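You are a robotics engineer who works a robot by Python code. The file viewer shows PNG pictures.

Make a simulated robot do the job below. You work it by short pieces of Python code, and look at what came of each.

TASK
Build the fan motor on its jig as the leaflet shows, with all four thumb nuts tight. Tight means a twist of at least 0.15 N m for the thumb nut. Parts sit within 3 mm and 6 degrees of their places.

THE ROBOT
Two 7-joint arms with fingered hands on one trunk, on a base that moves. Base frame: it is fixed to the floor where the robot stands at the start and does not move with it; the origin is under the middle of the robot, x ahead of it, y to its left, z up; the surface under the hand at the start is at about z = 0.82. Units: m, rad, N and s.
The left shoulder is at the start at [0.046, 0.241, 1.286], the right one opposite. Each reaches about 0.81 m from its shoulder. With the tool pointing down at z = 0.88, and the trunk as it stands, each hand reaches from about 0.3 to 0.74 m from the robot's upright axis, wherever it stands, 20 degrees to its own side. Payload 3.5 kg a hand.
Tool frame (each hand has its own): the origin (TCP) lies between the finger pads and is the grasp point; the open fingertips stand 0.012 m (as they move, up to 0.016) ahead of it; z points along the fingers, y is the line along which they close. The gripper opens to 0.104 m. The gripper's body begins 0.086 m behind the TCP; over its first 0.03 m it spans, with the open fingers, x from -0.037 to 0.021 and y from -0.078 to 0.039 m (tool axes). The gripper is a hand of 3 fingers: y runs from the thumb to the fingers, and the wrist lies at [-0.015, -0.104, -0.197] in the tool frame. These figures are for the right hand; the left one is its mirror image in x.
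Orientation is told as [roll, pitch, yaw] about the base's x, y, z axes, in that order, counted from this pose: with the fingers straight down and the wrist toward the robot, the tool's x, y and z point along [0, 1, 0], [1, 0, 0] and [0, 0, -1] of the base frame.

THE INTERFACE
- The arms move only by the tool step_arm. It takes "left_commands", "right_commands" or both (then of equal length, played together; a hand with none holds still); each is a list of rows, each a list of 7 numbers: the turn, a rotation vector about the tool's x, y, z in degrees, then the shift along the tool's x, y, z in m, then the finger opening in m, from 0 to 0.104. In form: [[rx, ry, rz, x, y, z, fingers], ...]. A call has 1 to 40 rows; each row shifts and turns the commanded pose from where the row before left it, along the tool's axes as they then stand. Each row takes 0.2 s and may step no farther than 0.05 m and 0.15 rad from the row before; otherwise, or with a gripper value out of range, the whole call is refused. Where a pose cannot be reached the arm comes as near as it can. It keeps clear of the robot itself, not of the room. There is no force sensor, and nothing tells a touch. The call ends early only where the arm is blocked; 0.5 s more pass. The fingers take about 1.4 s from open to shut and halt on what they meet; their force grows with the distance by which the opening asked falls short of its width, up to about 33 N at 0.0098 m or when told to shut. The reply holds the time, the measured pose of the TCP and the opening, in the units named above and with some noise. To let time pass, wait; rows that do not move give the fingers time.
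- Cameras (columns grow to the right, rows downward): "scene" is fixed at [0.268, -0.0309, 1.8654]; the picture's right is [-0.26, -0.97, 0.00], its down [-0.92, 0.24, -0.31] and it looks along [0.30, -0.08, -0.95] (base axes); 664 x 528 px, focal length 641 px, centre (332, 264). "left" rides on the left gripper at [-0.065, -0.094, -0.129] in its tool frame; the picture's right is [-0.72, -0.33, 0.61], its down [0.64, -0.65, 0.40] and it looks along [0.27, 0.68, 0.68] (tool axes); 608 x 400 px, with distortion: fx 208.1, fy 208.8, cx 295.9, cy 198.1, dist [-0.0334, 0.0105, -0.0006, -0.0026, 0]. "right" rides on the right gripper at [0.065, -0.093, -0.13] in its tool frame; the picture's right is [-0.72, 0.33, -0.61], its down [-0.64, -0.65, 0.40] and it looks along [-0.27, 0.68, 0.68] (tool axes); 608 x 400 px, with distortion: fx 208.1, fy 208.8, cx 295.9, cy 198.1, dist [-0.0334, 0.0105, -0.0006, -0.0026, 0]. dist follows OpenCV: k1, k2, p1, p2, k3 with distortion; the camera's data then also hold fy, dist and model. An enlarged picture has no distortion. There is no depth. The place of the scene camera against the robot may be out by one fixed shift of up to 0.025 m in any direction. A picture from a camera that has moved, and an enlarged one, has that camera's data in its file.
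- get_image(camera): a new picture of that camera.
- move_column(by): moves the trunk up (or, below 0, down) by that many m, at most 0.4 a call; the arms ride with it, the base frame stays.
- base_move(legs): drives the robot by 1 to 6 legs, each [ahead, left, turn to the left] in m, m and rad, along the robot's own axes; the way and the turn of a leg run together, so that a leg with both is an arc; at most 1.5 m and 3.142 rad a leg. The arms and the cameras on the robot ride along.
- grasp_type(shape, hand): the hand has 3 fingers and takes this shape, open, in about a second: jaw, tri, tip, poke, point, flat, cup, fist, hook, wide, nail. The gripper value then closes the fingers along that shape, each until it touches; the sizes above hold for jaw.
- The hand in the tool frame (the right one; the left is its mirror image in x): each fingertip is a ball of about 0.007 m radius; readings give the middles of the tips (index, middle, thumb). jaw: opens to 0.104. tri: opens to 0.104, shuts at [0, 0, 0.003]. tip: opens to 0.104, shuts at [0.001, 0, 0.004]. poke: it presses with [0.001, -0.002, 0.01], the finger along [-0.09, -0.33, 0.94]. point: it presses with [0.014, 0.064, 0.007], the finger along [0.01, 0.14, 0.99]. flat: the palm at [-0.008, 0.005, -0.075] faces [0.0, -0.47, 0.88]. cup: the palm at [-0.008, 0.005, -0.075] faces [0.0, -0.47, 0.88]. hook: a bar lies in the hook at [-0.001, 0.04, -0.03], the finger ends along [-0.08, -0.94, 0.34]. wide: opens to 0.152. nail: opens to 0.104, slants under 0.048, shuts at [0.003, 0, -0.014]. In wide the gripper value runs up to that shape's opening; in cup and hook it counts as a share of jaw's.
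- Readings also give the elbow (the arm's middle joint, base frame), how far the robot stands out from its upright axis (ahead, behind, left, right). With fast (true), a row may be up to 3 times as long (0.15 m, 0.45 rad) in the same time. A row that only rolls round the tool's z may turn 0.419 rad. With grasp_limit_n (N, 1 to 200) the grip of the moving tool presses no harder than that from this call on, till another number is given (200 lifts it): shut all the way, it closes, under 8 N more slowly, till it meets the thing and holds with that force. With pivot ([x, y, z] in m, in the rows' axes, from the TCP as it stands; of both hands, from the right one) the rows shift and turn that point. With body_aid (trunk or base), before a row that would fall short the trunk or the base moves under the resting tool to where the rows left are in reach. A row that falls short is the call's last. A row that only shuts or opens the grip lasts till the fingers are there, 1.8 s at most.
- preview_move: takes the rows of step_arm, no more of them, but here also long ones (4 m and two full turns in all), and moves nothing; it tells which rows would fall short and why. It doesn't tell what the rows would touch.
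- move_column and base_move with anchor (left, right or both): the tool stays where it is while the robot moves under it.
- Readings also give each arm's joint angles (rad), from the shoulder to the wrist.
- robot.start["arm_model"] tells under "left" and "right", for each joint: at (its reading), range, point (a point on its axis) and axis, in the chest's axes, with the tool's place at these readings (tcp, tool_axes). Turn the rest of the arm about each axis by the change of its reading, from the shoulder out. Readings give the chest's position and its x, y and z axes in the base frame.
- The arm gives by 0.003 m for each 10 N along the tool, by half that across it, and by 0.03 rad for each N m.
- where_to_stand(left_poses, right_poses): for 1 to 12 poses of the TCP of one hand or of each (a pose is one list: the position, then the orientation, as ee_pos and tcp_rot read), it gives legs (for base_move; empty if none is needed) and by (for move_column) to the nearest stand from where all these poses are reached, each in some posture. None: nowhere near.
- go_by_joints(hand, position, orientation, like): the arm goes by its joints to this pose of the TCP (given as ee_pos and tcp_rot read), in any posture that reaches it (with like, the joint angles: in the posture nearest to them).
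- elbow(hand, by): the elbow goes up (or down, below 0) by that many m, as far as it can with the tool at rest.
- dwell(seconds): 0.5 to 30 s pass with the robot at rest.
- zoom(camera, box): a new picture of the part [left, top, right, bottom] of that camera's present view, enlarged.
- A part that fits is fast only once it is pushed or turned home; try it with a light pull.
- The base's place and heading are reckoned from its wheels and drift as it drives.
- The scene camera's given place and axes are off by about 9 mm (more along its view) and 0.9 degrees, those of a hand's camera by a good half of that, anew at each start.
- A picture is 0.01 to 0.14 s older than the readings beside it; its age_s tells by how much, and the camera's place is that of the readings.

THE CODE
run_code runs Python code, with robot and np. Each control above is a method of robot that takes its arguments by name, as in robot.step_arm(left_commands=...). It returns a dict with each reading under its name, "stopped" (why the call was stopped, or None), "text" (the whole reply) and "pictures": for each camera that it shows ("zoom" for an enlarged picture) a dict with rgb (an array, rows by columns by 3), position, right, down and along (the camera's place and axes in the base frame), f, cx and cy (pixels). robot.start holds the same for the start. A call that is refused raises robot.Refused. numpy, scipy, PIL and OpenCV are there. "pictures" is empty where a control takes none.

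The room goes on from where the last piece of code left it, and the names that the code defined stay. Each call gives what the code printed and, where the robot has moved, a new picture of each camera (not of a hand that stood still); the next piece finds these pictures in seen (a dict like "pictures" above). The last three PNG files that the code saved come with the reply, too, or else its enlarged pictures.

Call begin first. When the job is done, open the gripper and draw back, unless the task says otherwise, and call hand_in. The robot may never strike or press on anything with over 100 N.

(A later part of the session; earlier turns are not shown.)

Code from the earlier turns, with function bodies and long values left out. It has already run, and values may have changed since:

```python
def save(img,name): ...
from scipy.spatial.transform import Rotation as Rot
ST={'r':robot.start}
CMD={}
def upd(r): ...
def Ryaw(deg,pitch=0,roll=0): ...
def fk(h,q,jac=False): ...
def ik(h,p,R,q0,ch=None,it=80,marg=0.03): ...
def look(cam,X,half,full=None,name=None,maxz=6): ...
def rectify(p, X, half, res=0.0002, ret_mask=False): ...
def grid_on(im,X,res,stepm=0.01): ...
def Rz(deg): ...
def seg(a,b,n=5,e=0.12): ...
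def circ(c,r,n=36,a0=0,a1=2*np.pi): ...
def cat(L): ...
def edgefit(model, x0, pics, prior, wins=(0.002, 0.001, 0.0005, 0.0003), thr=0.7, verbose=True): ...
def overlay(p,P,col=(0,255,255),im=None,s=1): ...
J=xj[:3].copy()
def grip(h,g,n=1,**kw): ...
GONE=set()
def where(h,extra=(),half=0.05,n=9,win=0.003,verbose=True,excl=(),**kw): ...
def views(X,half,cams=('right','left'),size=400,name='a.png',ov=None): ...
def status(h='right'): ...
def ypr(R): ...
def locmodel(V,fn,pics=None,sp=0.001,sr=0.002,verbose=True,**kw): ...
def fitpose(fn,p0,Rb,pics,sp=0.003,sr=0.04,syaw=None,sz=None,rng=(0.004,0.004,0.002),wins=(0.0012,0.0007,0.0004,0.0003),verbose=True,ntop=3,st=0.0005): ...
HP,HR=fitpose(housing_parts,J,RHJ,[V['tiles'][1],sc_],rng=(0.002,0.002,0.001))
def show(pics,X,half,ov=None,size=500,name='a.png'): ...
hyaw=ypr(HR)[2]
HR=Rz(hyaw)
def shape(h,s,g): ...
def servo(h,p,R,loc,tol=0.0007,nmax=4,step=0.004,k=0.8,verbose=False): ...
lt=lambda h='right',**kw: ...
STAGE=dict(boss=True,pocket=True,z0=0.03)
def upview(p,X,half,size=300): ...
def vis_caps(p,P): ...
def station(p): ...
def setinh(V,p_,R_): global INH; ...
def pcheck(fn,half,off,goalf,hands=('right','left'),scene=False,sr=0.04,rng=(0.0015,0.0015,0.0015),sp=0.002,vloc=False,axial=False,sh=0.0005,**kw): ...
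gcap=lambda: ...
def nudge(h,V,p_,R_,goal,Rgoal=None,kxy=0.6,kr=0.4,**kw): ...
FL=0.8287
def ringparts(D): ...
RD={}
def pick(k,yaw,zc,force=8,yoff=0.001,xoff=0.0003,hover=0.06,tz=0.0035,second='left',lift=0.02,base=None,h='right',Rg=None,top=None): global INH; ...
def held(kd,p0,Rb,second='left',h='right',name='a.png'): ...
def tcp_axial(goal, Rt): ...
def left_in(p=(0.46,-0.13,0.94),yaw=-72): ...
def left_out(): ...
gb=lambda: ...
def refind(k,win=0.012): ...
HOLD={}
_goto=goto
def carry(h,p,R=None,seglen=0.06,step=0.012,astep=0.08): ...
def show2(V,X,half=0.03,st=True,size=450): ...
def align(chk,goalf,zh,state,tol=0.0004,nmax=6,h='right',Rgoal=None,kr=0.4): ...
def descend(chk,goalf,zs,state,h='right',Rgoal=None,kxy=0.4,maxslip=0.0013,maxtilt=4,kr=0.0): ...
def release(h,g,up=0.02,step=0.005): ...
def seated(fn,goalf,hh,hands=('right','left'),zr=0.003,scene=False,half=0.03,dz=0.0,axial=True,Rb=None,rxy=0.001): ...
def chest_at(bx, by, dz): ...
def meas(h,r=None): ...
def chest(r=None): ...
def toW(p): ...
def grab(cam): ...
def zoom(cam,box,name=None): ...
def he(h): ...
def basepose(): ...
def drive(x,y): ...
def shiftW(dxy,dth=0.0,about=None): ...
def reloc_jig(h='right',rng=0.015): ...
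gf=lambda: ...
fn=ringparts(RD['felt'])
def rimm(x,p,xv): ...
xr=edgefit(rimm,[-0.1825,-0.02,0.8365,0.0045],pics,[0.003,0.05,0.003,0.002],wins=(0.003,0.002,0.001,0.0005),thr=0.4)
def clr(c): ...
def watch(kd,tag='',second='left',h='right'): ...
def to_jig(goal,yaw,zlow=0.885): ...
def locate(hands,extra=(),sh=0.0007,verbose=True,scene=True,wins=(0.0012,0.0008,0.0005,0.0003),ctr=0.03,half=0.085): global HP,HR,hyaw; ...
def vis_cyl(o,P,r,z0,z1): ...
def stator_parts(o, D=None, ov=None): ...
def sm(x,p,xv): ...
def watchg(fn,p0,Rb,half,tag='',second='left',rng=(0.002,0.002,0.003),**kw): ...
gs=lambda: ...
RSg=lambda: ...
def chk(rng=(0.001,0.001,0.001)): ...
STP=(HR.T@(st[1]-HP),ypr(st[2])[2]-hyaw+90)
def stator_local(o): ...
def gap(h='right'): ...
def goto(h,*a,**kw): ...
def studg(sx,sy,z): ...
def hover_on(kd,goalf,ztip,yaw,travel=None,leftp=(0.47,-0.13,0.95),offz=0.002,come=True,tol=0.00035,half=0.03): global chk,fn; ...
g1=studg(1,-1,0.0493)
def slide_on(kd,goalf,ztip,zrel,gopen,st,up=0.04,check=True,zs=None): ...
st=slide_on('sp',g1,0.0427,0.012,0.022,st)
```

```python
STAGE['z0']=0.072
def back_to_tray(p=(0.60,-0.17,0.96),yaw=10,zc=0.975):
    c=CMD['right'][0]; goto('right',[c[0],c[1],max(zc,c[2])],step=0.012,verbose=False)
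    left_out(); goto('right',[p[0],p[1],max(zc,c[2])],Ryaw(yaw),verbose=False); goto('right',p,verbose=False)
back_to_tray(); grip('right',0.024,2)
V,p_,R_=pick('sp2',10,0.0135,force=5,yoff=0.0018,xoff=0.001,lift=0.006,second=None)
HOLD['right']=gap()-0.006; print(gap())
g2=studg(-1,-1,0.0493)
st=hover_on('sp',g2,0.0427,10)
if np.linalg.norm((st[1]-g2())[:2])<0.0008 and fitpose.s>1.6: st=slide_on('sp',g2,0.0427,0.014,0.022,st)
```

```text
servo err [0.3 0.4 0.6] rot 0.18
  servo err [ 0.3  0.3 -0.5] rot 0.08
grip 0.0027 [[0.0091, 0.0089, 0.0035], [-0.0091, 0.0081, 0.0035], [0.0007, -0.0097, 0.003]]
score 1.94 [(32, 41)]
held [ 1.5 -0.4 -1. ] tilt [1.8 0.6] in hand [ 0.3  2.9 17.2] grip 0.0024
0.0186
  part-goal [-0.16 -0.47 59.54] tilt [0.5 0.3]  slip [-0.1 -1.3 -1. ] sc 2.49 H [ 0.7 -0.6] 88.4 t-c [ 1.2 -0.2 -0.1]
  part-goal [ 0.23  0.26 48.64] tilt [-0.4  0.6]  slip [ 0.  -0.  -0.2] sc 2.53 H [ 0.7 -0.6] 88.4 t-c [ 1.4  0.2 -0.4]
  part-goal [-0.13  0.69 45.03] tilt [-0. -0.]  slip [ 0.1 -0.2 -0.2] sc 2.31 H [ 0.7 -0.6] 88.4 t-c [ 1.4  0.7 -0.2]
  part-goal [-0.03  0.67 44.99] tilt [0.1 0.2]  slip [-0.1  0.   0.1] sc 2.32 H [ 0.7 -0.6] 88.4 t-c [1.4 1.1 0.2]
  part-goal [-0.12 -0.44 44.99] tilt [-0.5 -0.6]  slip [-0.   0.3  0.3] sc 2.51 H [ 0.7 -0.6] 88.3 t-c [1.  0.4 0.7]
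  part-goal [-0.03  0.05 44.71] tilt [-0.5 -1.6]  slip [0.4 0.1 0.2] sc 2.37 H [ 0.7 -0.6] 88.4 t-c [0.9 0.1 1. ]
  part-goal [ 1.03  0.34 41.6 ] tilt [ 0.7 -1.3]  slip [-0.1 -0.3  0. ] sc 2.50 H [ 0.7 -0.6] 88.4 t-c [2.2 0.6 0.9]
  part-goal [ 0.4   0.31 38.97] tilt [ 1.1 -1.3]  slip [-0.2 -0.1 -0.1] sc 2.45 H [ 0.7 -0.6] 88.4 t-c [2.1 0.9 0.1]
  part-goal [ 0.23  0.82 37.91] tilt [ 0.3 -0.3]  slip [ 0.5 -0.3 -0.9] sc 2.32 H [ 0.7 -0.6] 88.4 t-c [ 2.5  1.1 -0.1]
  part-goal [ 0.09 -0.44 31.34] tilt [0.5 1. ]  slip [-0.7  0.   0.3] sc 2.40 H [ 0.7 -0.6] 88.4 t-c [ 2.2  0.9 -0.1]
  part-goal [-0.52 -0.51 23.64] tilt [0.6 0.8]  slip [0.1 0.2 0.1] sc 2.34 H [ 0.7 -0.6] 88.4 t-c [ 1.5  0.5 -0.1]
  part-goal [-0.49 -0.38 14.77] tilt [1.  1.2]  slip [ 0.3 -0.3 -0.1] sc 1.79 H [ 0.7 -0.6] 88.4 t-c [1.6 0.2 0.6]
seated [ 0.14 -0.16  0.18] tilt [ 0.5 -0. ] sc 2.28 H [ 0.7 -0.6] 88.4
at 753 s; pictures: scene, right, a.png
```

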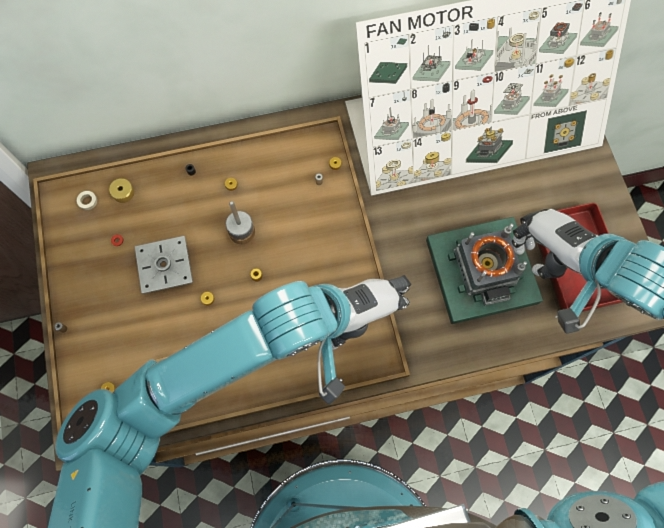

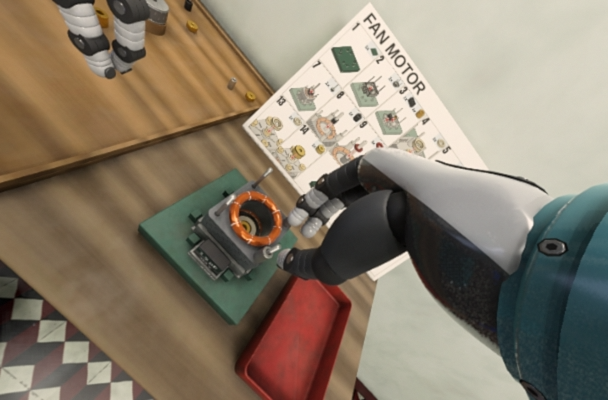

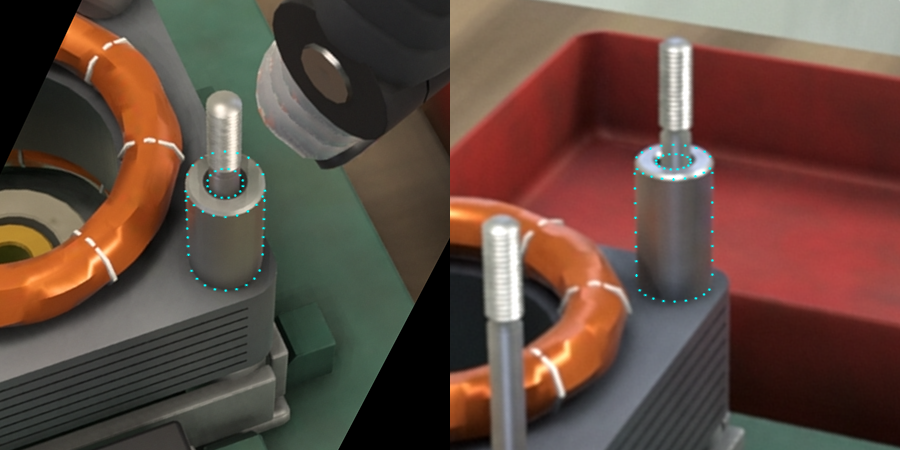

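```python
def left_in(p=(0.46,-0.13,0.94),yaw=-66):
    goto('left',[0.48,0.1,0.97],Ryaw(-70),verbose=False); goto('left',p,Ryaw(yaw),verbose=False)
back_to_tray(); grip('right',0.024,2)
V,p_,R_=pick('sp3',10,0.0135,force=5,yoff=0.0018,xoff=0.001,lift=0.006,second=None)
HOLD['right']=gap()-0.006; print(gap())
INH=(np.array([0.0008,0.0018,0.0166]),Ryaw(0).T@np.eye(3)); INH=(INH[0],CMD['right'][1].T)
g3=studg(1,1,0.0493)
st=hover_on('sp',g3,0.0427,10,leftp=(0.47,-0.11,0.95))
if np.linalg.norm((st[1]-g3())[:2])<0.0008 and fitpose.s>1.6: st=slide_on('sp',g3,0.0427,0.014,0.022,st)
```

```text
servo err [ 0.3 -0.2  1.8] rot 0.25
  servo err [ 0.4  0.6 -0.3] rot 0.34
  servo err [ 0.9  0.7 -0.3] rot 0.22
  servo err [ 0.5  0.5 -0.7] rot 0.21
  servo err [ 0.1 -1.   0.7] rot 0.26
grip 0.0 [[0.0087, 0.0042, 0.0045], [-0.0084, 0.0094, 0.0042], [0.0005, -0.0093, 0.0025]]
score 1.70 [(23, 32)]
held [-0.1 -1.   0.6] tilt [ 1.  -1.3] in hand [-0.2  2.  16.2] grip 0.0025
0.0147
Traceback (most recent call last):
  File "code83", line 17, in hover_on
    to_jig(goalf()+[0,0,travel or ztip+0.016],yaw)
    ~~~~~~^^^^^^^^^^^^^^^^^^^^^^^^^^^^^^^^^^^^^^^^
  File "code75", line 4, in to_jig
    carry('right',[c[0],c[1],max(c[2],zlow)],step=0.008,seglen=0.03)
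    ~~~~~^^^^^^^^^^^^^^^^^^^^^^^^^^^^^^^^^^^^^^^^^^^^^^^^^^^^^^^^^^^
  File "code62", line 12, in carry
    for i in range(1,n+1): r=goto(h,p0+(p-p0)*i/n,Rot.from_rotvec(rv*i/n).as_matrix()@Ra,step=step,astep=astep,verbose=False)
                             ~~~~^^^^^^^^^^^^^^^^^^^^^^^^^^^^^^^^^^^^^^^^^^^^^^^^^^^^^^^^^^^^^^^^^^^^^^^^^^^^^^^^^^^^^^^^^^^^
  File "code83", line 7, in goto
    if gap(k)<w: raise Exception('part lost? gap %.4f at %s'%(gap(k),r[k+'_ee_pos']))
                 ^^^^^^^^^^^^^^^^^^^^^^^^^^^^^^^^^^^^^^^^^^^^^^^^^^^^^^^^^^^^^^^^^^^^
Exception: part lost? gap 0.0076 at [0.7514, -0.1309, 0.8863]
at 775 s; pictures: scene, right, left, a.png
```

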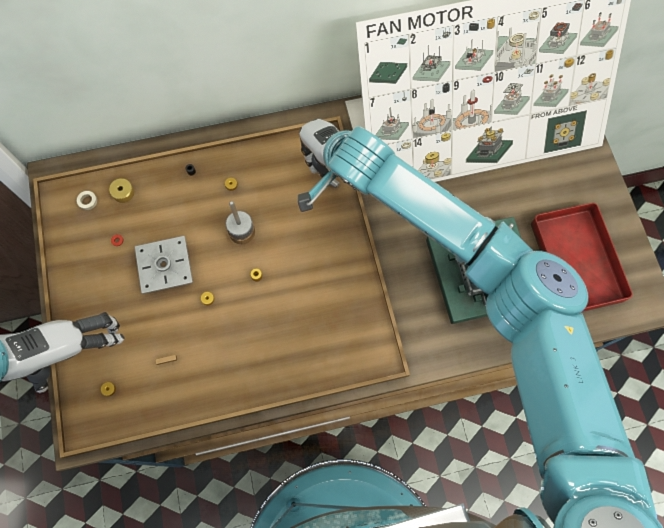

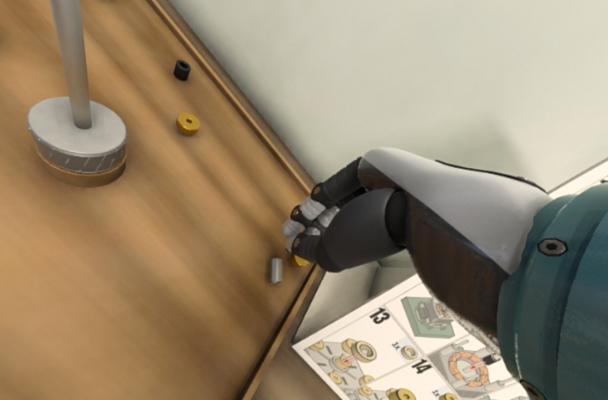

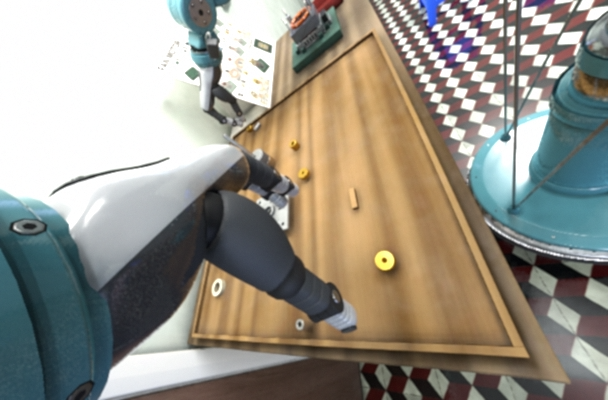

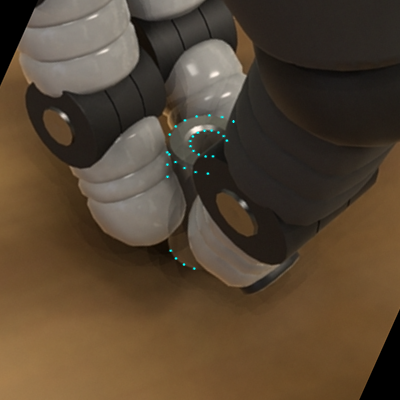

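```python
HOLD.clear()
goto('right',[0.68,-0.13,0.90],Ryaw(-5),verbose=False)
V=where('right',[[0.75,-0.13,0.835]],half=0.04); t1=V['tiles'][0]
goto('right',[0.64,-0.17,0.92],Ryaw(35),verbose=False)
V=where('right',[[0.75,-0.13,0.835]],half=0.04); t2=V['tiles'][0]
t3=look('scene',[0.75,-0.13,0.835],0.04); c=np.array([0.755,-0.135,FL+0.006])
save(np.hstack([grid_on(rectify(t,c,0.045,0.0002),c,0.0002) for t in (t1,t2,t3)]),'a.png')
```

```text
loc 3 [ 0.05 -0.03  0.02] [-0.9  0.2 -0.1] res [0.01 0.07 0.05]
right true [ 0.6788 -0.1312  0.9   ] true-cmd mm [-1.2 -1.2 -0. ] deg [ 0.22 -0.4  -0.04]
loc 8 [ 0.09  0.02 -0.09] [-0.7 -0.5  0.5] res [0.2  0.18 0.07 0.02 0.13 0.03 0.   0.06]
right true [ 0.6385 -0.1699  0.9208] true-cmd mm [-1.5  0.1  0.8] deg [ 0.24 -0.38 -0.03]
at 779 s; pictures: scene, right, a.png
```

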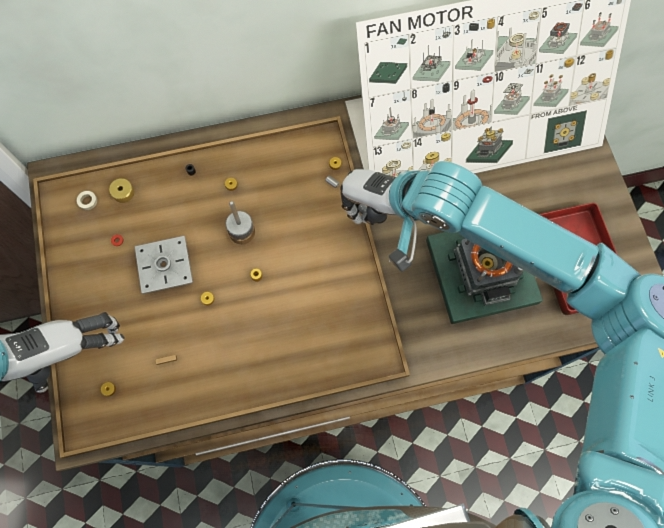

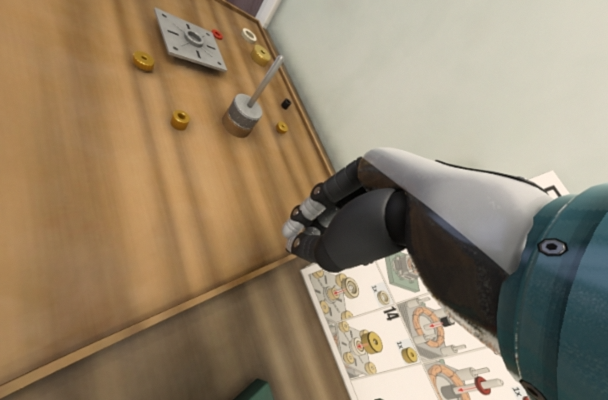

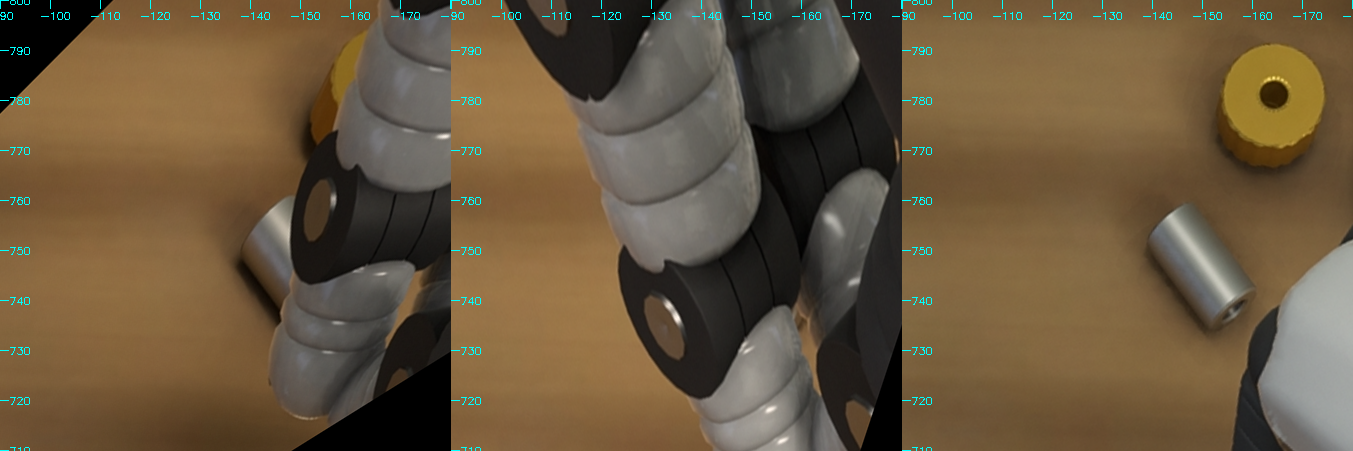

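```python
def cylparts(L,r,ri,rend=None):
    # any attitude; origin at one end, axis z
    rend=rend or r-0.0001
    def fn(o):
        a=np.arctan2(o[1],o[0]); n=np.array([-np.sin(a),np.cos(a),0]); out=[seg(s*r*n+[0,0,0.001],s*r*n+[0,0,L-0.001],9,0.02) for s in (-1,1)]
        for z,sg in ((0,-1),(L,1)):
            v=o-[0,0,z]; c=sg*v[2]/np.linalg.norm(v)
            if c>0.2: out+=[circ([0,0,z],rend,12,a+np.pi-1.4,a+np.pi+1.4),circ([0,0,z],rend,10,a-1.2,a+1.2),circ([0,0,z],ri,10)]
            elif c>0: out.append(circ([0,0,z],rend,10,a+np.pi-1.3,a+np.pi+1.3))
            else: out.append(circ([0,0,z],rend,10,a-1.3,a+1.3))
        return out
    return fn
spf=cylparts(0.0214,0.00597,0.0027)
def lying(c,deg,pics,rng=0.003):
    best=None
    for dd in (-8,0,8):
        Rb=Rz(deg+dd)@Rot.from_euler('y',90,degrees=True).as_matrix()
        p_,R_=fitpose(spf,np.array([c[0],c[1],FL+0.006])-Rb@[0,0,0.0107],Rb,pics,sr=0.003,syaw=0.1,sz=0.0002,rng=(rng,rng,0),verbose=False)
        if best is None or fitpose.s>best[0]: best=(fitpose.s,p_,R_,fitpose.ov)
    s,p_,R_,ov=best; c=p_+R_@[0,0,0.0107]; d=np.degrees(np.arctan2(R_[1,2],R_[0,2])); print('lying',c,round(d,1),'sc %.2f'%s); fitpose.ov=ov; return c,d,p_,R_
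cS,dS,_,_=lying([0.7468,-0.1493],37,[t3])
shape('right','tip',0.031)
Rg=Ryaw(dS); Pg=np.array([cS[0],cS[1],FL+0.0077])-Rg@[0.0003,0,0.0036]
goto('right',Pg+[0,0,0.05],Rg,verbose=False)
V=servo('right',Pg+[0,0,0.016],Rg,lt(),tol=0.0008)
V=servo('right',Pg+[0,0,0.003],Rg,lt(),tol=0.0006,nmax=3,k=0.6)
V=where('right',[cS],half=0.03); show(V['tiles'][:1],cS,0.03,fitpose.ov,size=400);
```

```text
lying [ 0.7457 -0.1488  0.8347] 37.1 sc 2.25
tip 0.0316 [[0.0, 0.0228, 0.0032], [-0.0073, -0.0041, -0.0476], [-0.0001, -0.0228, 0.0032]]
  servo err [-1.9 -0.1  0.3] rot 0.47
  servo err [-0.9 -0.2  0.2] rot 0.24
  servo err [1.4 1.  0. ] rot 0.35
  servo err [-1.3 -1.1  0.6] rot 0.67
  servo err [ 0.8  0.7 -0.8] rot 0.45
  servo err [ 1.1  0.  -0.4] rot 0.20
  servo err [-0.4  0.   0.1] rot 0.21
loc 2 [ 0.06 -0.07  0.06] [-0.5 -0.6  1.4] res [0.04 0.03]
right true [ 0.7448 -0.15    0.8437] true-cmd mm [-1.1 -0.9  0.7] deg [ 0.15 -0.22  0.14]
at 794 s; pictures: scene, right, a.png
```

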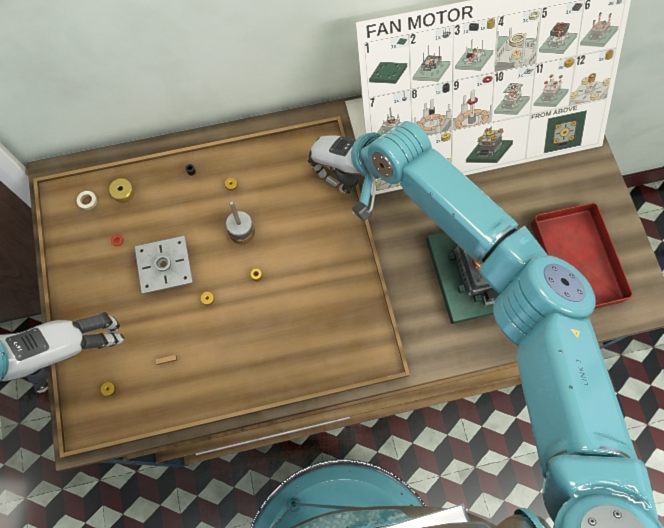

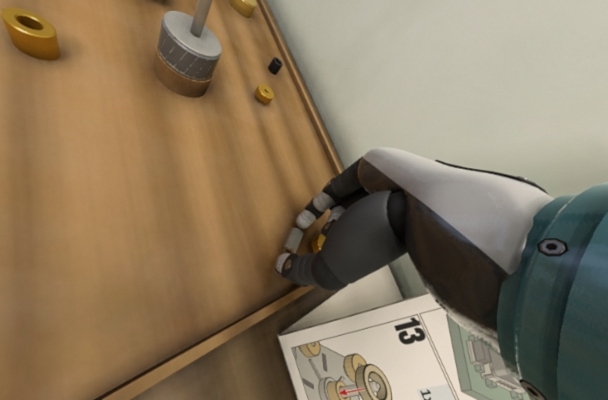

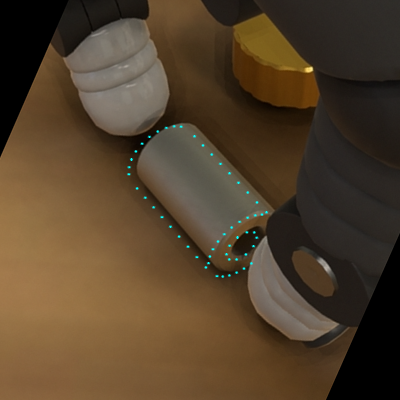

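```python
c2,d2,p2,R2=lying(cS,dS,V['tiles'][:1]); pt,Rt=V['true']; e=Rt.T@(c2-pt); print('in tool',e*1000)
d=Rt@(e-[0.0003,0,0.0036]); goto('right',CMD['right'][0]+[d[0],d[1],FL+0.0075-0.0036+0.0072-pt[2]],n=2)
V=where('right',[cS],half=0.03,verbose=False); c2,d2,p2,R2=lying(c2,d2,V['tiles'][:1]); pt,Rt=V['true']; e=Rt.T@(c2-pt); print('in tool',e*1000,pt)
if abs(e[0]-0.0003)<0.0013:
    grip('right',0.0,2,grasp_limit_n=4); print(gap(),ST['r']['right_fingertips']); GONE.add('sp3')
    goto('right',CMD['right'][0]+[0,0,0.006],step=0.003); upd(robot.dwell(seconds=2)); print(gap())
views(CMD['right'][0]-[0,0,0.005],0.03,cams=('right','left'));
```

```text
lying [ 0.7466 -0.1498  0.8346] 36.6 sc 2.69
in tool [-1.0235  1.5548  9.1107]
right at [ 0.7485 -0.1505  0.8396] err mm [ 0.6 -1.3  0.5] rot err deg [ 0.06 -0.17  0.02] grip 0.0317 t 795.1
lying [ 0.747  -0.1502  0.8347] 36.9 sc 2.37
in tool [ 1.2803 -0.9519  5.1423] [ 0.7485 -0.1507  0.8399]
0.032299999999999995 [[0.0, 0.0143, 0.004], [-0.0085, -0.0046, -0.053], [-0.0001, -0.018, 0.0028]]
right at [ 0.7486 -0.1494  0.8443] err mm [ 0.7 -0.2 -0.8] rot err deg [-0.1  -0.15  0.02] grip 0.0172 t 797.9
0.032299999999999995
at 800 s; pictures: scene, right, a.png
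```

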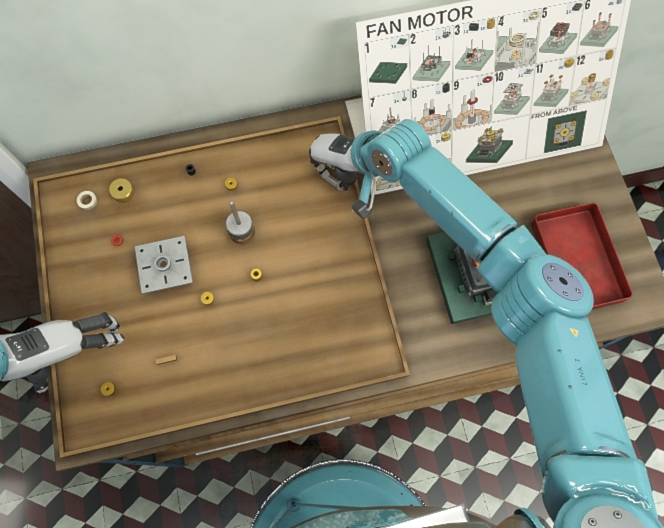

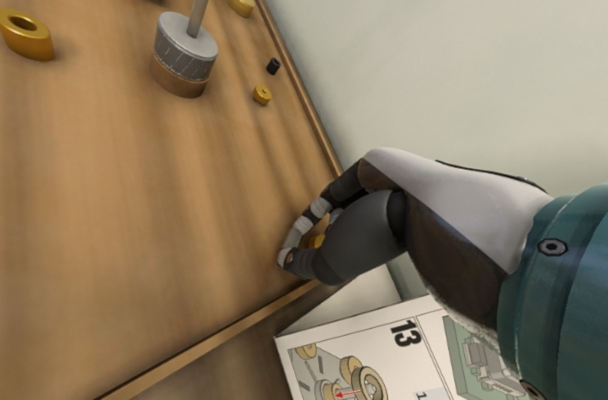

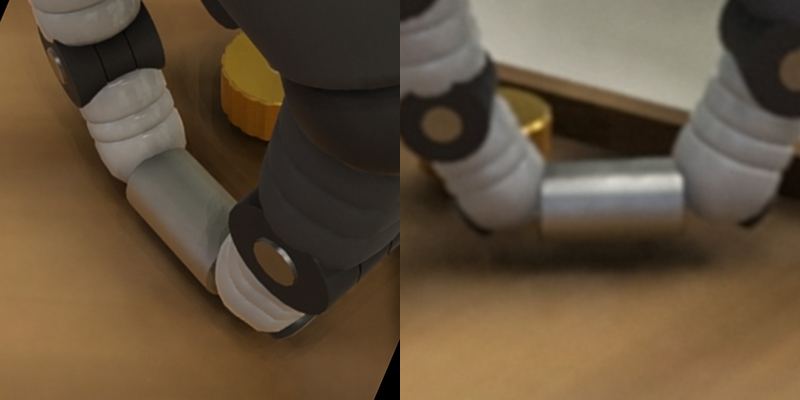

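```python
HOLD['right']=0.026
carry('right',[0.70,-0.12,0.85],Ryaw(45)); carry('right',[0.56,-0.07,0.85],Ryaw(90))
Pd=np.array([0.56,-0.07,FL+0.006+0.0052])
V=servo('right',Pd+[0,0,0.004],Ryaw(90),lt(),tol=0.0008,nmax=2)
goto('right',Pd+[0,0,-0.0003],n=3)
release('right',0.03,0.03)
def Rlean(yaw,b): return Ryaw(yaw)@Rot.from_euler('y',-b,degrees=True).as_matrix()
goto('right',[0.52,-0.13,0.92],Ryaw(20),verbose=False)
V=where('right',[Pd],half=0.035); cS,dS,_,_=lying(Pd,90,[V['tiles'][0],look('scene',Pd,0.035)],0.006)
show(V['tiles'][:1],cS,0.03,fitpose.ov,size=300)
q=ST['r']['right_joint angles']
for p,R in [(cS+[0,0,0.005],Rlean(0,30)),(cS+[0,0,0.03],Rlean(0,0)),(cS+[0,0,0.03],Rlean(0,-30)),(cS+[0,0,0.02],Rlean(0,-60)),(g3()+[0,0,0.07],Rlean(10,-60)),(g3()+[0,0,0.03],Rlean(10,-60))]:
    q,e=ik('right',p,R,q); cp,cR=chest(); print(q.round(2),round(e,4),'elbow',cp+cR@fk('right',q,True)[3][3])
```

```text
servo err [-1.1 -0.8 -0.8] rot 0.12
  servo err [ 0.  -1.   0.2] rot 0.17
right at [ 0.5611 -0.0714  0.8407] err mm [ 1.1 -1.4  1.1] rot err deg [0.11 0.   0.05] grip 0.0171 t 809.0
loc 5 [0.01 0.01 0.1 ] [-1.4 -0.8 -0.1] res [0.04 0.02 0.2  0.15 0.  ]
right true [ 0.5207 -0.1307  0.9209] true-cmd mm [ 0.7 -0.7  0.9] deg [ 0.09 -0.22 -0.02]
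lying [ 0.5549 -0.0733  0.8348] 90.3 sc 1.99
[ 1.    0.15 -1.4   1.66  0.1  -1.94  1.05] 0.0 elbow [ 0.3863 -0.2601  1.0119]
[ 0.87  0.43 -1.13  1.99  0.26 -1.64  1.18] 0.0 elbow [ 0.3539 -0.3439  1.0012]
[ 0.63  0.66 -0.92  2.05  0.45 -1.04  1.27] 0.0001 elbow [ 0.2895 -0.4111  0.992 ]
[ 0.51  0.79 -0.94  1.84  0.82 -0.28  1.18] 0.0 elbow [ 0.2531 -0.4415  0.9979]
[ 1.97  1.26 -2.48  1.53  0.2   0.76  2.3 ] 0.0 elbow [ 0.2642 -0.5247  1.2117]
[ 1.79  1.2  -2.42  1.44  0.32  0.78  2.15] 0.0 elbow [ 0.2817 -0.5171  1.1943]
at 816 s; pictures: scene, right, a.png
```

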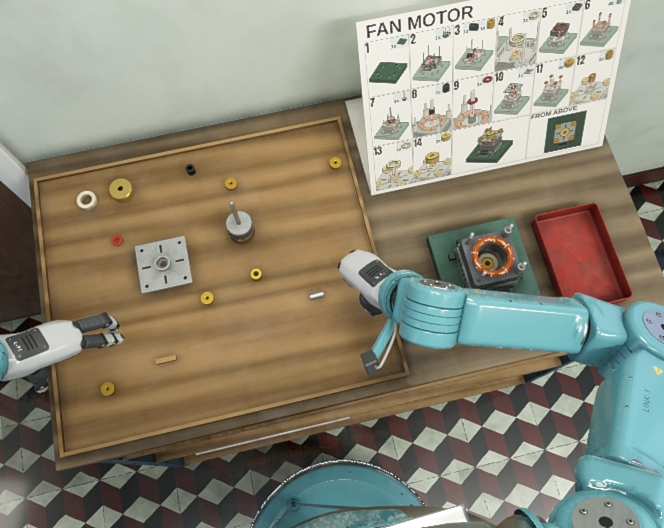

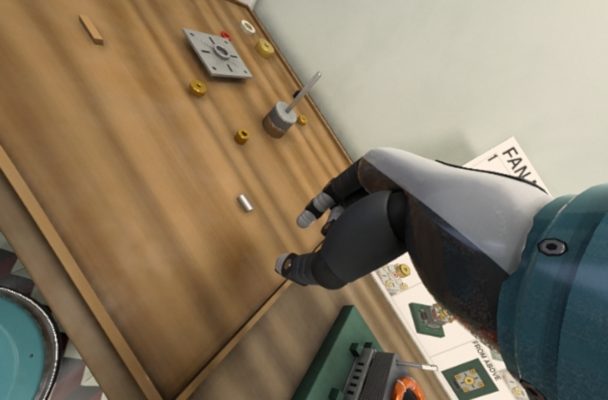

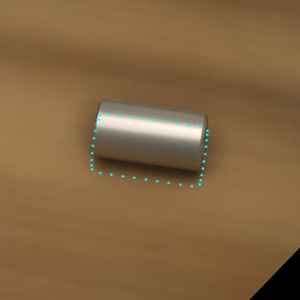

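```python
V=where('right',[Pd],half=0.035,verbose=False); ts=look('scene',Pd,0.035); cS,dS,_,_=lying([0.5595,-0.0728],90,[V['tiles'][0],ts],0.001)
a=overlay(upview(ts,cS,0.025,300),fitpose.ov(ts)) if False else None
u1=upview(V['tiles'][0],cS,0.025,300); u2=upview(ts,cS,0.025,300); ims=[overlay(u,fitpose.ov(u)) for u in (u1,u2)]
grip('right',0.022,3)
Rg=Rlean(dS-90,30); axS=Rz(dS)@[1,0,0.]; Pg=np.array([cS[0],cS[1],FL+0.0074])+0.0025*axS-Rg@[0.0005,0,0.0034]
goto('right',Pg+[0,0,0.05],Rg); 
V=servo('right',Pg+[0,0,0.016],Rg,lt(),tol=0.0008)
V=servo('right',Pg+[0,0,0.002],Rg,lt(),tol=0.0007,nmax=3,k=0.6); status()
V=where('right',[cS],half=0.03,verbose=False); W=where('left',[cS],half=0.03,verbose=False)
ims+=[overlay(u,fitpose.ov(u)) for u in [upview(t,cS+[0,0,0.005],0.03,300) for t in (V['tiles'][0],W['tiles'][0])]]
save(np.hstack(ims),'a.png')
```

```text
lying [ 0.5583 -0.0731  0.8347] 84.8 sc 1.72
right at [ 0.5585 -0.0706  0.89  ] err mm [-0.  -1.2  0.7] rot err deg [-0.26 -0.03 -0.27] grip 0.0218 t 819.8
  servo err [ 0.3 -1.1  2. ] rot 0.13
  servo err [-0.3  0.2 -0.1] rot 0.26
  servo err [-0.1  0.2 -1.3] rot 0.16
  servo err [-0.1  0.2  0.9] rot 0.19
  servo err [-0.1  0.2  0.9] rot 0.18
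chest [0.1311, -0.0031, 1.2059] q [1.23, 0.112, -1.648, 1.576, 0.428, -1.915, 1.346] grip 0.0218 [[0.0012, 0.0181, 0.004], [-0.0092, -0.0029, -0.0469], [-0.0005, -0.0187, 0.0028]] []
at 828 s; pictures: scene, right, a.png
```

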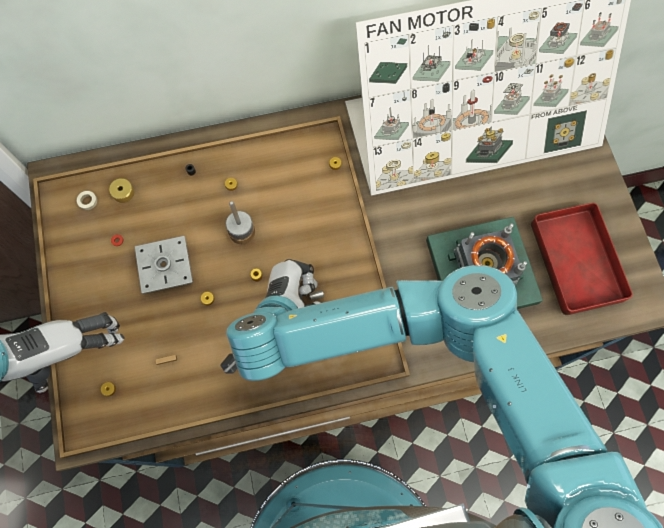

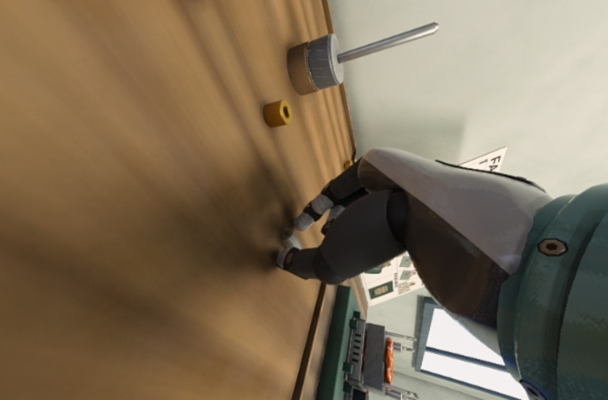

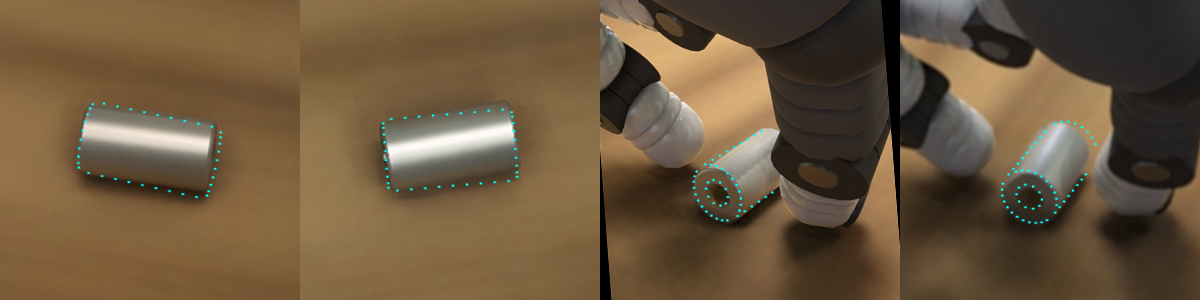

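```python
cS,dS,_,_=lying(cS+[0.0005,0.0005,0],89,[W['tiles'][0],ts,u1],0.0005)
ov=fitpose.ov; c2,d2,p2,R2=lying(cS,dS,V['tiles'][:1],0.001)
dS=(dS+d2)/2; Rg=Rlean(dS-90,30); axS=Rz(dS)@[1,0,0.]; Pg=np.array([cS[0],cS[1],FL+0.0074])+0.0025*axS-Rg@[0.0005,0,0.0034]
goto('right',Pg,Rg,n=2)
grip('right',0.0,2,grasp_limit_n=4); print(gap(),ST['r']['right_fingertips']); HOLD['right']=gap()-0.006
goto('right',CMD['right'][0]+[0,0,0.006],step=0.003)
Rb=Rz(dS)@Rot.from_euler('y',90,degrees=True).as_matrix()
V,p_,R_=watchg(spf,cS+[0,0,0.006]-Rb@[0,0,0.0107],Rb,0.03,sr=0.06,rng=(0.0015,)*3); print(R_[:,2],INH[0]+INH[1]@[0,0,0.0132])
upd(robot.dwell(seconds=4)); V,p_,R_=watchg(spf,p_,R_,0.03,sr=0.03,rng=(0.001,)*3); print(R_[:,2],INH[0]+INH[1]@[0,0,0.0132])
```

```text
lying [ 0.559  -0.0729  0.8344] 89.9 sc 1.74
lying [ 0.5582 -0.0724  0.8347] 89.2 sc 2.25
right at [ 0.5595 -0.0688  0.8403] err mm [0.6 0.3 1. ] rot err deg [ 0.09 -0.06  0.15] grip 0.0234 t 828.9
0.0215 [[0.0, 0.0093, 0.0057], [-0.0092, -0.0029, -0.0469], [-0.0003, -0.0122, 0.0046]]
right at [ 0.5597 -0.0682  0.8454] err mm [0.8 0.9 0.1] rot err deg [-0.02 -0.11  0.04] grip 0.0018 t 830.8
 t 831.8 pos [ 0.5601 -0.0836  0.841 ] in hand [-10.3   1.3  11.3] ypr [ 0.85 87.25 90.91] sc 0.73 0.0005 t-c [-0.1  0.1  0.3]
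[-0.001   0.9989  0.0479] [0.0008 0.0012 0.0041]
 t 836.9 pos [ 0.5588 -0.0819  0.8418] in hand [-9.   0.  10.2] ypr [ 0.88 87.09 90.58] sc 0.68 0.0017 t-c [-0.1  0.1  0.8]
[0.0053 0.9987 0.0508] [ 0.0021 -0.      0.003 ]
at 837 s; pictures: scene, right, a.png
```

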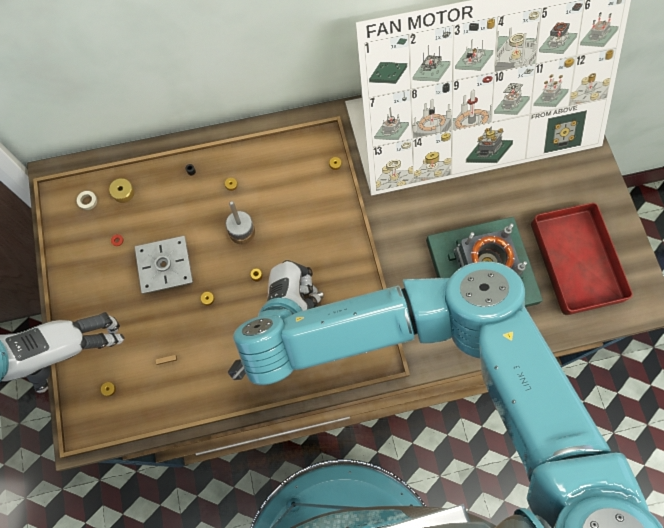

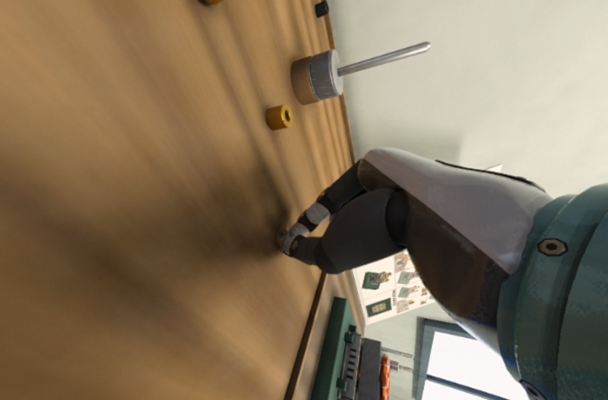

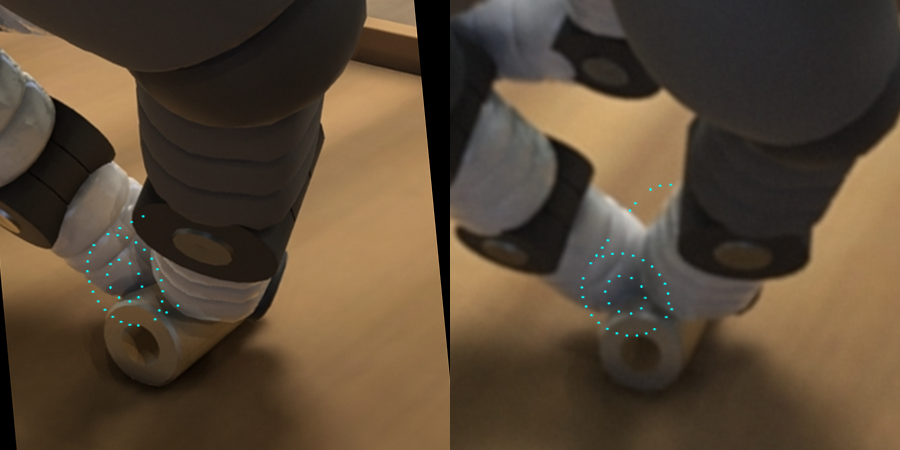

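```python
HOLD.clear()
goto('right',CMD['right'][0]+[0,0,0.05],step=0.008,verbose=False)
goto('right',[0.54,-0.10,0.90],Ryaw(0),verbose=False)
shape('right','nail',0.024)
V=where('right',[Pd],half=0.035,verbose=False); W=where('left',[Pd],half=0.035,verbose=False); ts=look('scene',Pd,0.035)
c=np.array([0.559,-0.073,FL+0.006]); 
save(np.hstack([grid_on(rectify(t,c,0.025,0.000125),c,0.000125) for t in (V['tiles'][0],W['tiles'][0],ts)]),'a.png')
P=CMD['right'][0]+[0,0,0.015]; W=where('left',[P],half=0.06,verbose=False); u=upview(W['tiles'][0],P,0.06,700); pt,Rt=V['true']
G=np.array([[0,y,z] for y in np.arange(-0.05,0.051,0.01) for z in (0,-0.01,-0.02)]); save(overlay(u,pt+G@Rt.T,s=2),'b.png')
```

```text
nail 0.0238 [[0.0029, 0.0189, -0.0124], [-0.0094, -0.0041, -0.0468], [0.0013, -0.0195, -0.0157]]
at 846 s; pictures: scene, right, a.png, b.png
```

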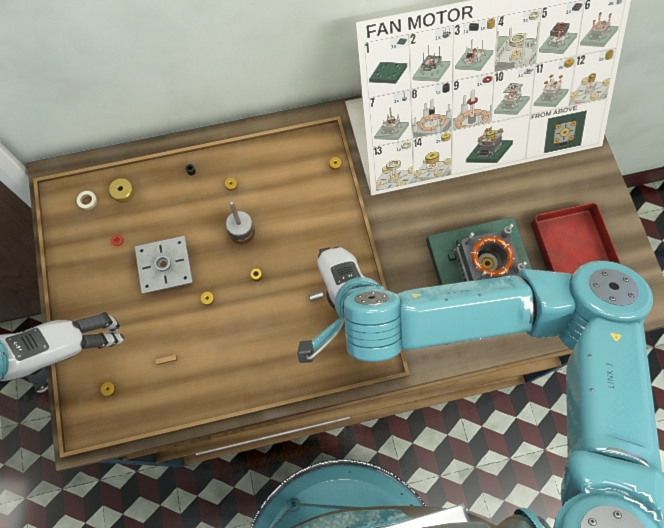

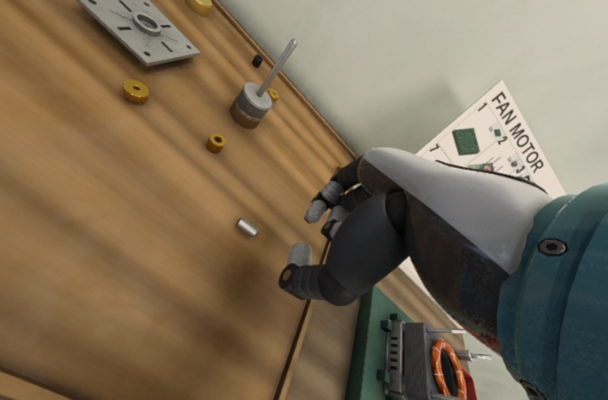

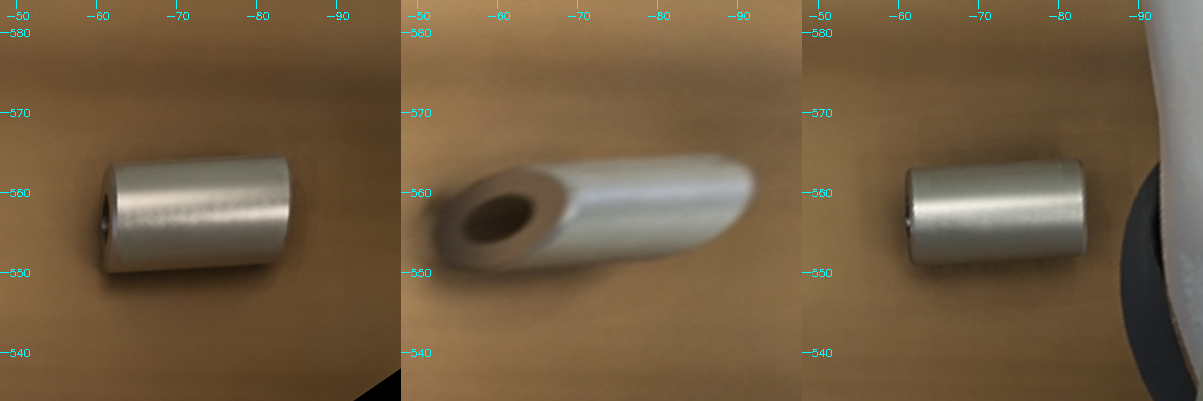

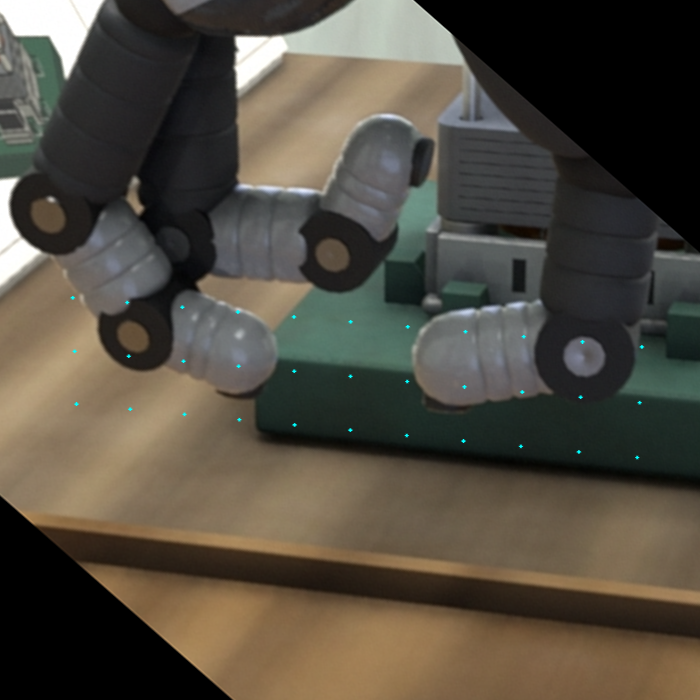

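```python
cS,dS,_,_=lying([0.5574,-0.0722],92.5,[V['tiles'][0],ts],0.0005)
shape('right','tip',0.031)
Rg=Ryaw(dS); Pg=np.array([cS[0],cS[1],FL+0.0075])-Rg@[0.0003,0,0.0036]
goto('right',Pg+[0,0,0.05],Rg,verbose=False)
V=servo('right',Pg+[0,0,0.016],Rg,lt(),tol=0.0008)
V=servo('right',Pg,Rg,lt(),tol=0.0006,nmax=3,k=0.6)
grip('right',0.0,2,grasp_limit_n=4); print(gap()); HOLD['right']=0.026
goto('right',CMD['right'][0]+[0,0,0.018],step=0.004,verbose=False)
rimy=lambda x: xr[0]+xr[1]*(x-0.64)-xr[3]/2
cR_=np.array([0.54,rimy(0.54),xr[2]+0.006]); dR_=np.degrees(xr[1])
carry('right',[0.55,-0.12,0.86],Ryaw(45)); carry('right',cR_+[0,0,0.012],Ryaw(dR_))
Rb=Rz(dR_)@Rot.from_euler('y',90,degrees=True).as_matrix()
c=CMD['right'][0]-[0,0,0.005]
V=where('right',[c-[0,0,0.006]],half=0.035); W=where('left',[c-[0,0,0.006]],half=0.035); pics=[V['tiles'][0],W['tiles'][0]]
p_,R_=fitpose(spf,c-Rb@[0,0,0.0107],Rb,pics,sr=0.03,rng=(0.002,)*3); cc=p_+R_@[0,0,0.0107]; print(cc-cR_,R_[:,2]); setinh(V,p_,R_)
RL=np.array([[x,rimy(x)+s*xr[3]/2,xr[2]] for x in np.arange(0.51,0.57,0.004) for s in (-1,1)])
show(pics,c-[0,0,0.006],0.035,lambda u:np.vstack([fitpose.ov(u),RL]),size=450);
```

```text
lying [ 0.5573 -0.0723  0.8348] 94.2 sc 1.92
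tip 0.0327 [[-0.0001, 0.0241, 0.0041], [-0.0094, -0.0041, -0.0468], [0.0003, -0.0239, 0.0027]]
  servo err [-0.3 -0.5  0.7] rot 0.44
  servo err [0.1 0.5 0.4] rot 0.25
0.034100000000000005
loc 1 [ 0.04 -0.02 -0.02] [0.5 0.3 0.9] res [0.01]
right true [ 0.5407 -0.1818  0.8528] true-cmd mm [ 0.7  0.3 -1.7] deg [0.25 0.07 0.3 ]
loc 5 [ 0.03  0.03 -0.05] [-0.8  0.2 -1. ] res [0.09 0.03 0.05 0.03 0.04]
left true [0.5222 0.272  0.9511] true-cmd mm [2.2 2.  1.1] deg [-0.08 -0.35 -0.08]
score 2.09 [(21, 29), (25, 30)]
[-0.0003  0.0009  0.0053] [ 0.9998 -0.0111 -0.0142]
at 869 s; pictures: scene, right, a.png
```

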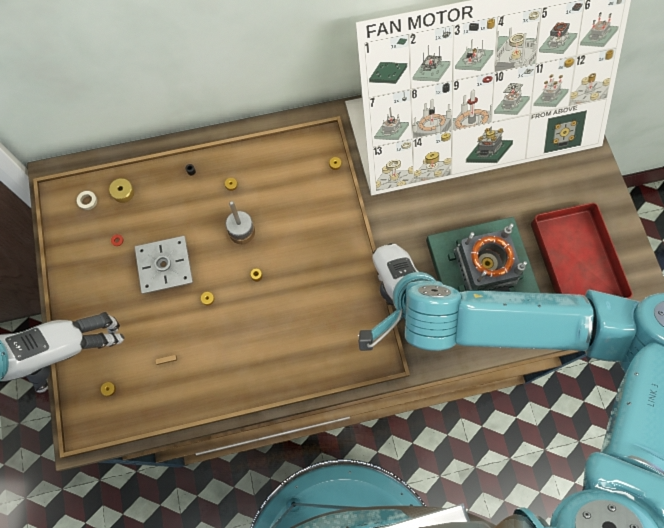

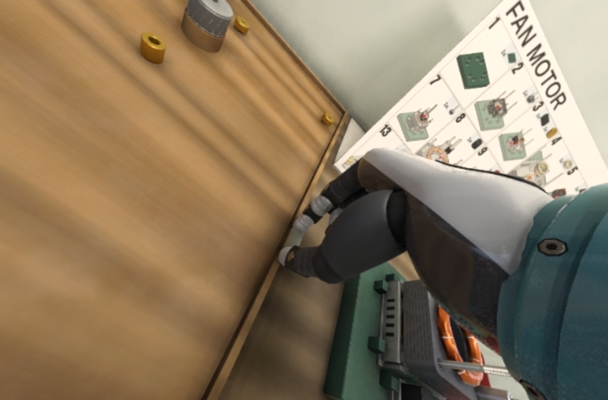

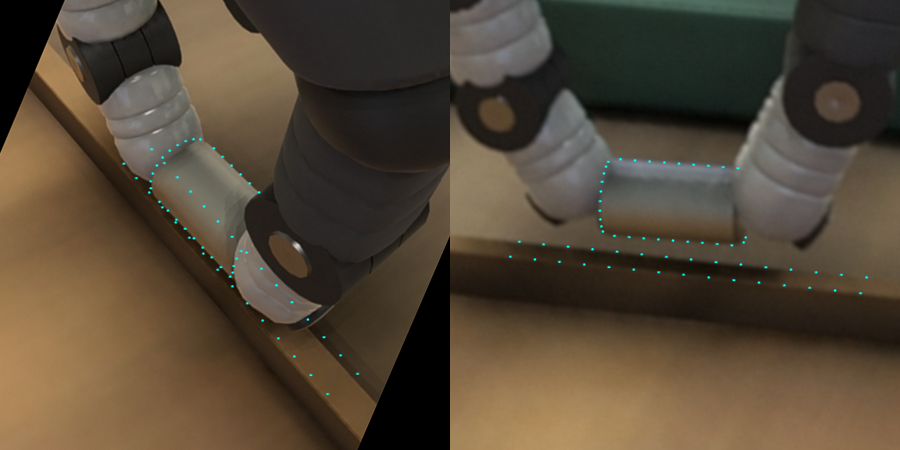

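```python
def rimpts(x,xs):
    L=[]
    for a,b in xs:
        f=lambda t,dy,z:[t,x[0]+x[1]*(t-0.64)+dy,z]
        L+=[seg(f(a,0,x[2]),f(b,0,x[2]),8,0),seg(f(a,-x[3],x[2]),f(b,-x[3],x[2]),8,0),seg(f(a,0,FL),f(b,0,FL),8,0)]
    return cat(L)
tsr=[look('scene',[x,-0.185,0.835],0.05) for x in (0.44,0.70)]
xr2=edgefit(lambda x,p,xv:rimpts(x,[(0.41,0.47),(0.66,0.74)]),xr,tsr,[0.002,0.02,1e-5,1e-5],wins=(0.002,0.001,0.0005),thr=0.4); print(xr2)
xr=xr2
def rimall(p):
    P,Tn=rimpts(xr,[(0.47,0.53),(0.53,0.61)]); ok=vis_caps(p,P); return P[ok],Tn[ok]
def loc_rim():
    upd(robot.dwell(seconds=0.5)); f=grab('right'); c=CMD['right'][0]-[0,0,0.01]
    V=dict(cam='right',full=f,r=ST['r'],tiles=[look('right',c,0.05,f),look('right',J+[0,0,0.03],0.09,f)])
    locmodel(V,lambda p: rimall(p) if p is V['tiles'][0] else station(p),wins=(0.003,0.002,0.001,0.0005,0.0003)); return V
V=loc_rim(); W=where('left',[c-[0,0,0.006]],half=0.035,verbose=False); pics=[V['tiles'][0],W['tiles'][0]]
p_,R_=fitpose(spf,c-Rb@[0,0,0.0107],Rb,pics,sr=0.03,rng=(0.002,)*3); cc=p_+R_@[0,0,0.0107]; cR_[1]=rimy(0.54); print(cc-cR_,R_[:,2]); setinh(V,p_,R_)
show(pics,c-[0,0,0.006],0.035,lambda u:np.vstack([fitpose.ov(u),rimall(u)[0]]),size=450);
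```

```text
fit pts [(24, 48), (24, 48)] med mm 0.083
[-0.1824 -0.0313  0.8366  0.0058]
fit pts [(25, 41), (88, 152)] med mm 0.14
right d [-0.02  0.01 -0.01] [-0.  -0.6  1.5] true [ 0.5402 -0.1826  0.8535] true-cmd [ 0.2 -0.6 -1.1] [0.19 0.08 0.33]
score 2.18 [(17, 23), (26, 30)]
[ 0.0001 -0.0005  0.0046] [ 0.9998 -0.0144 -0.0131]
at 870 s; pictures: scene, a.png
```

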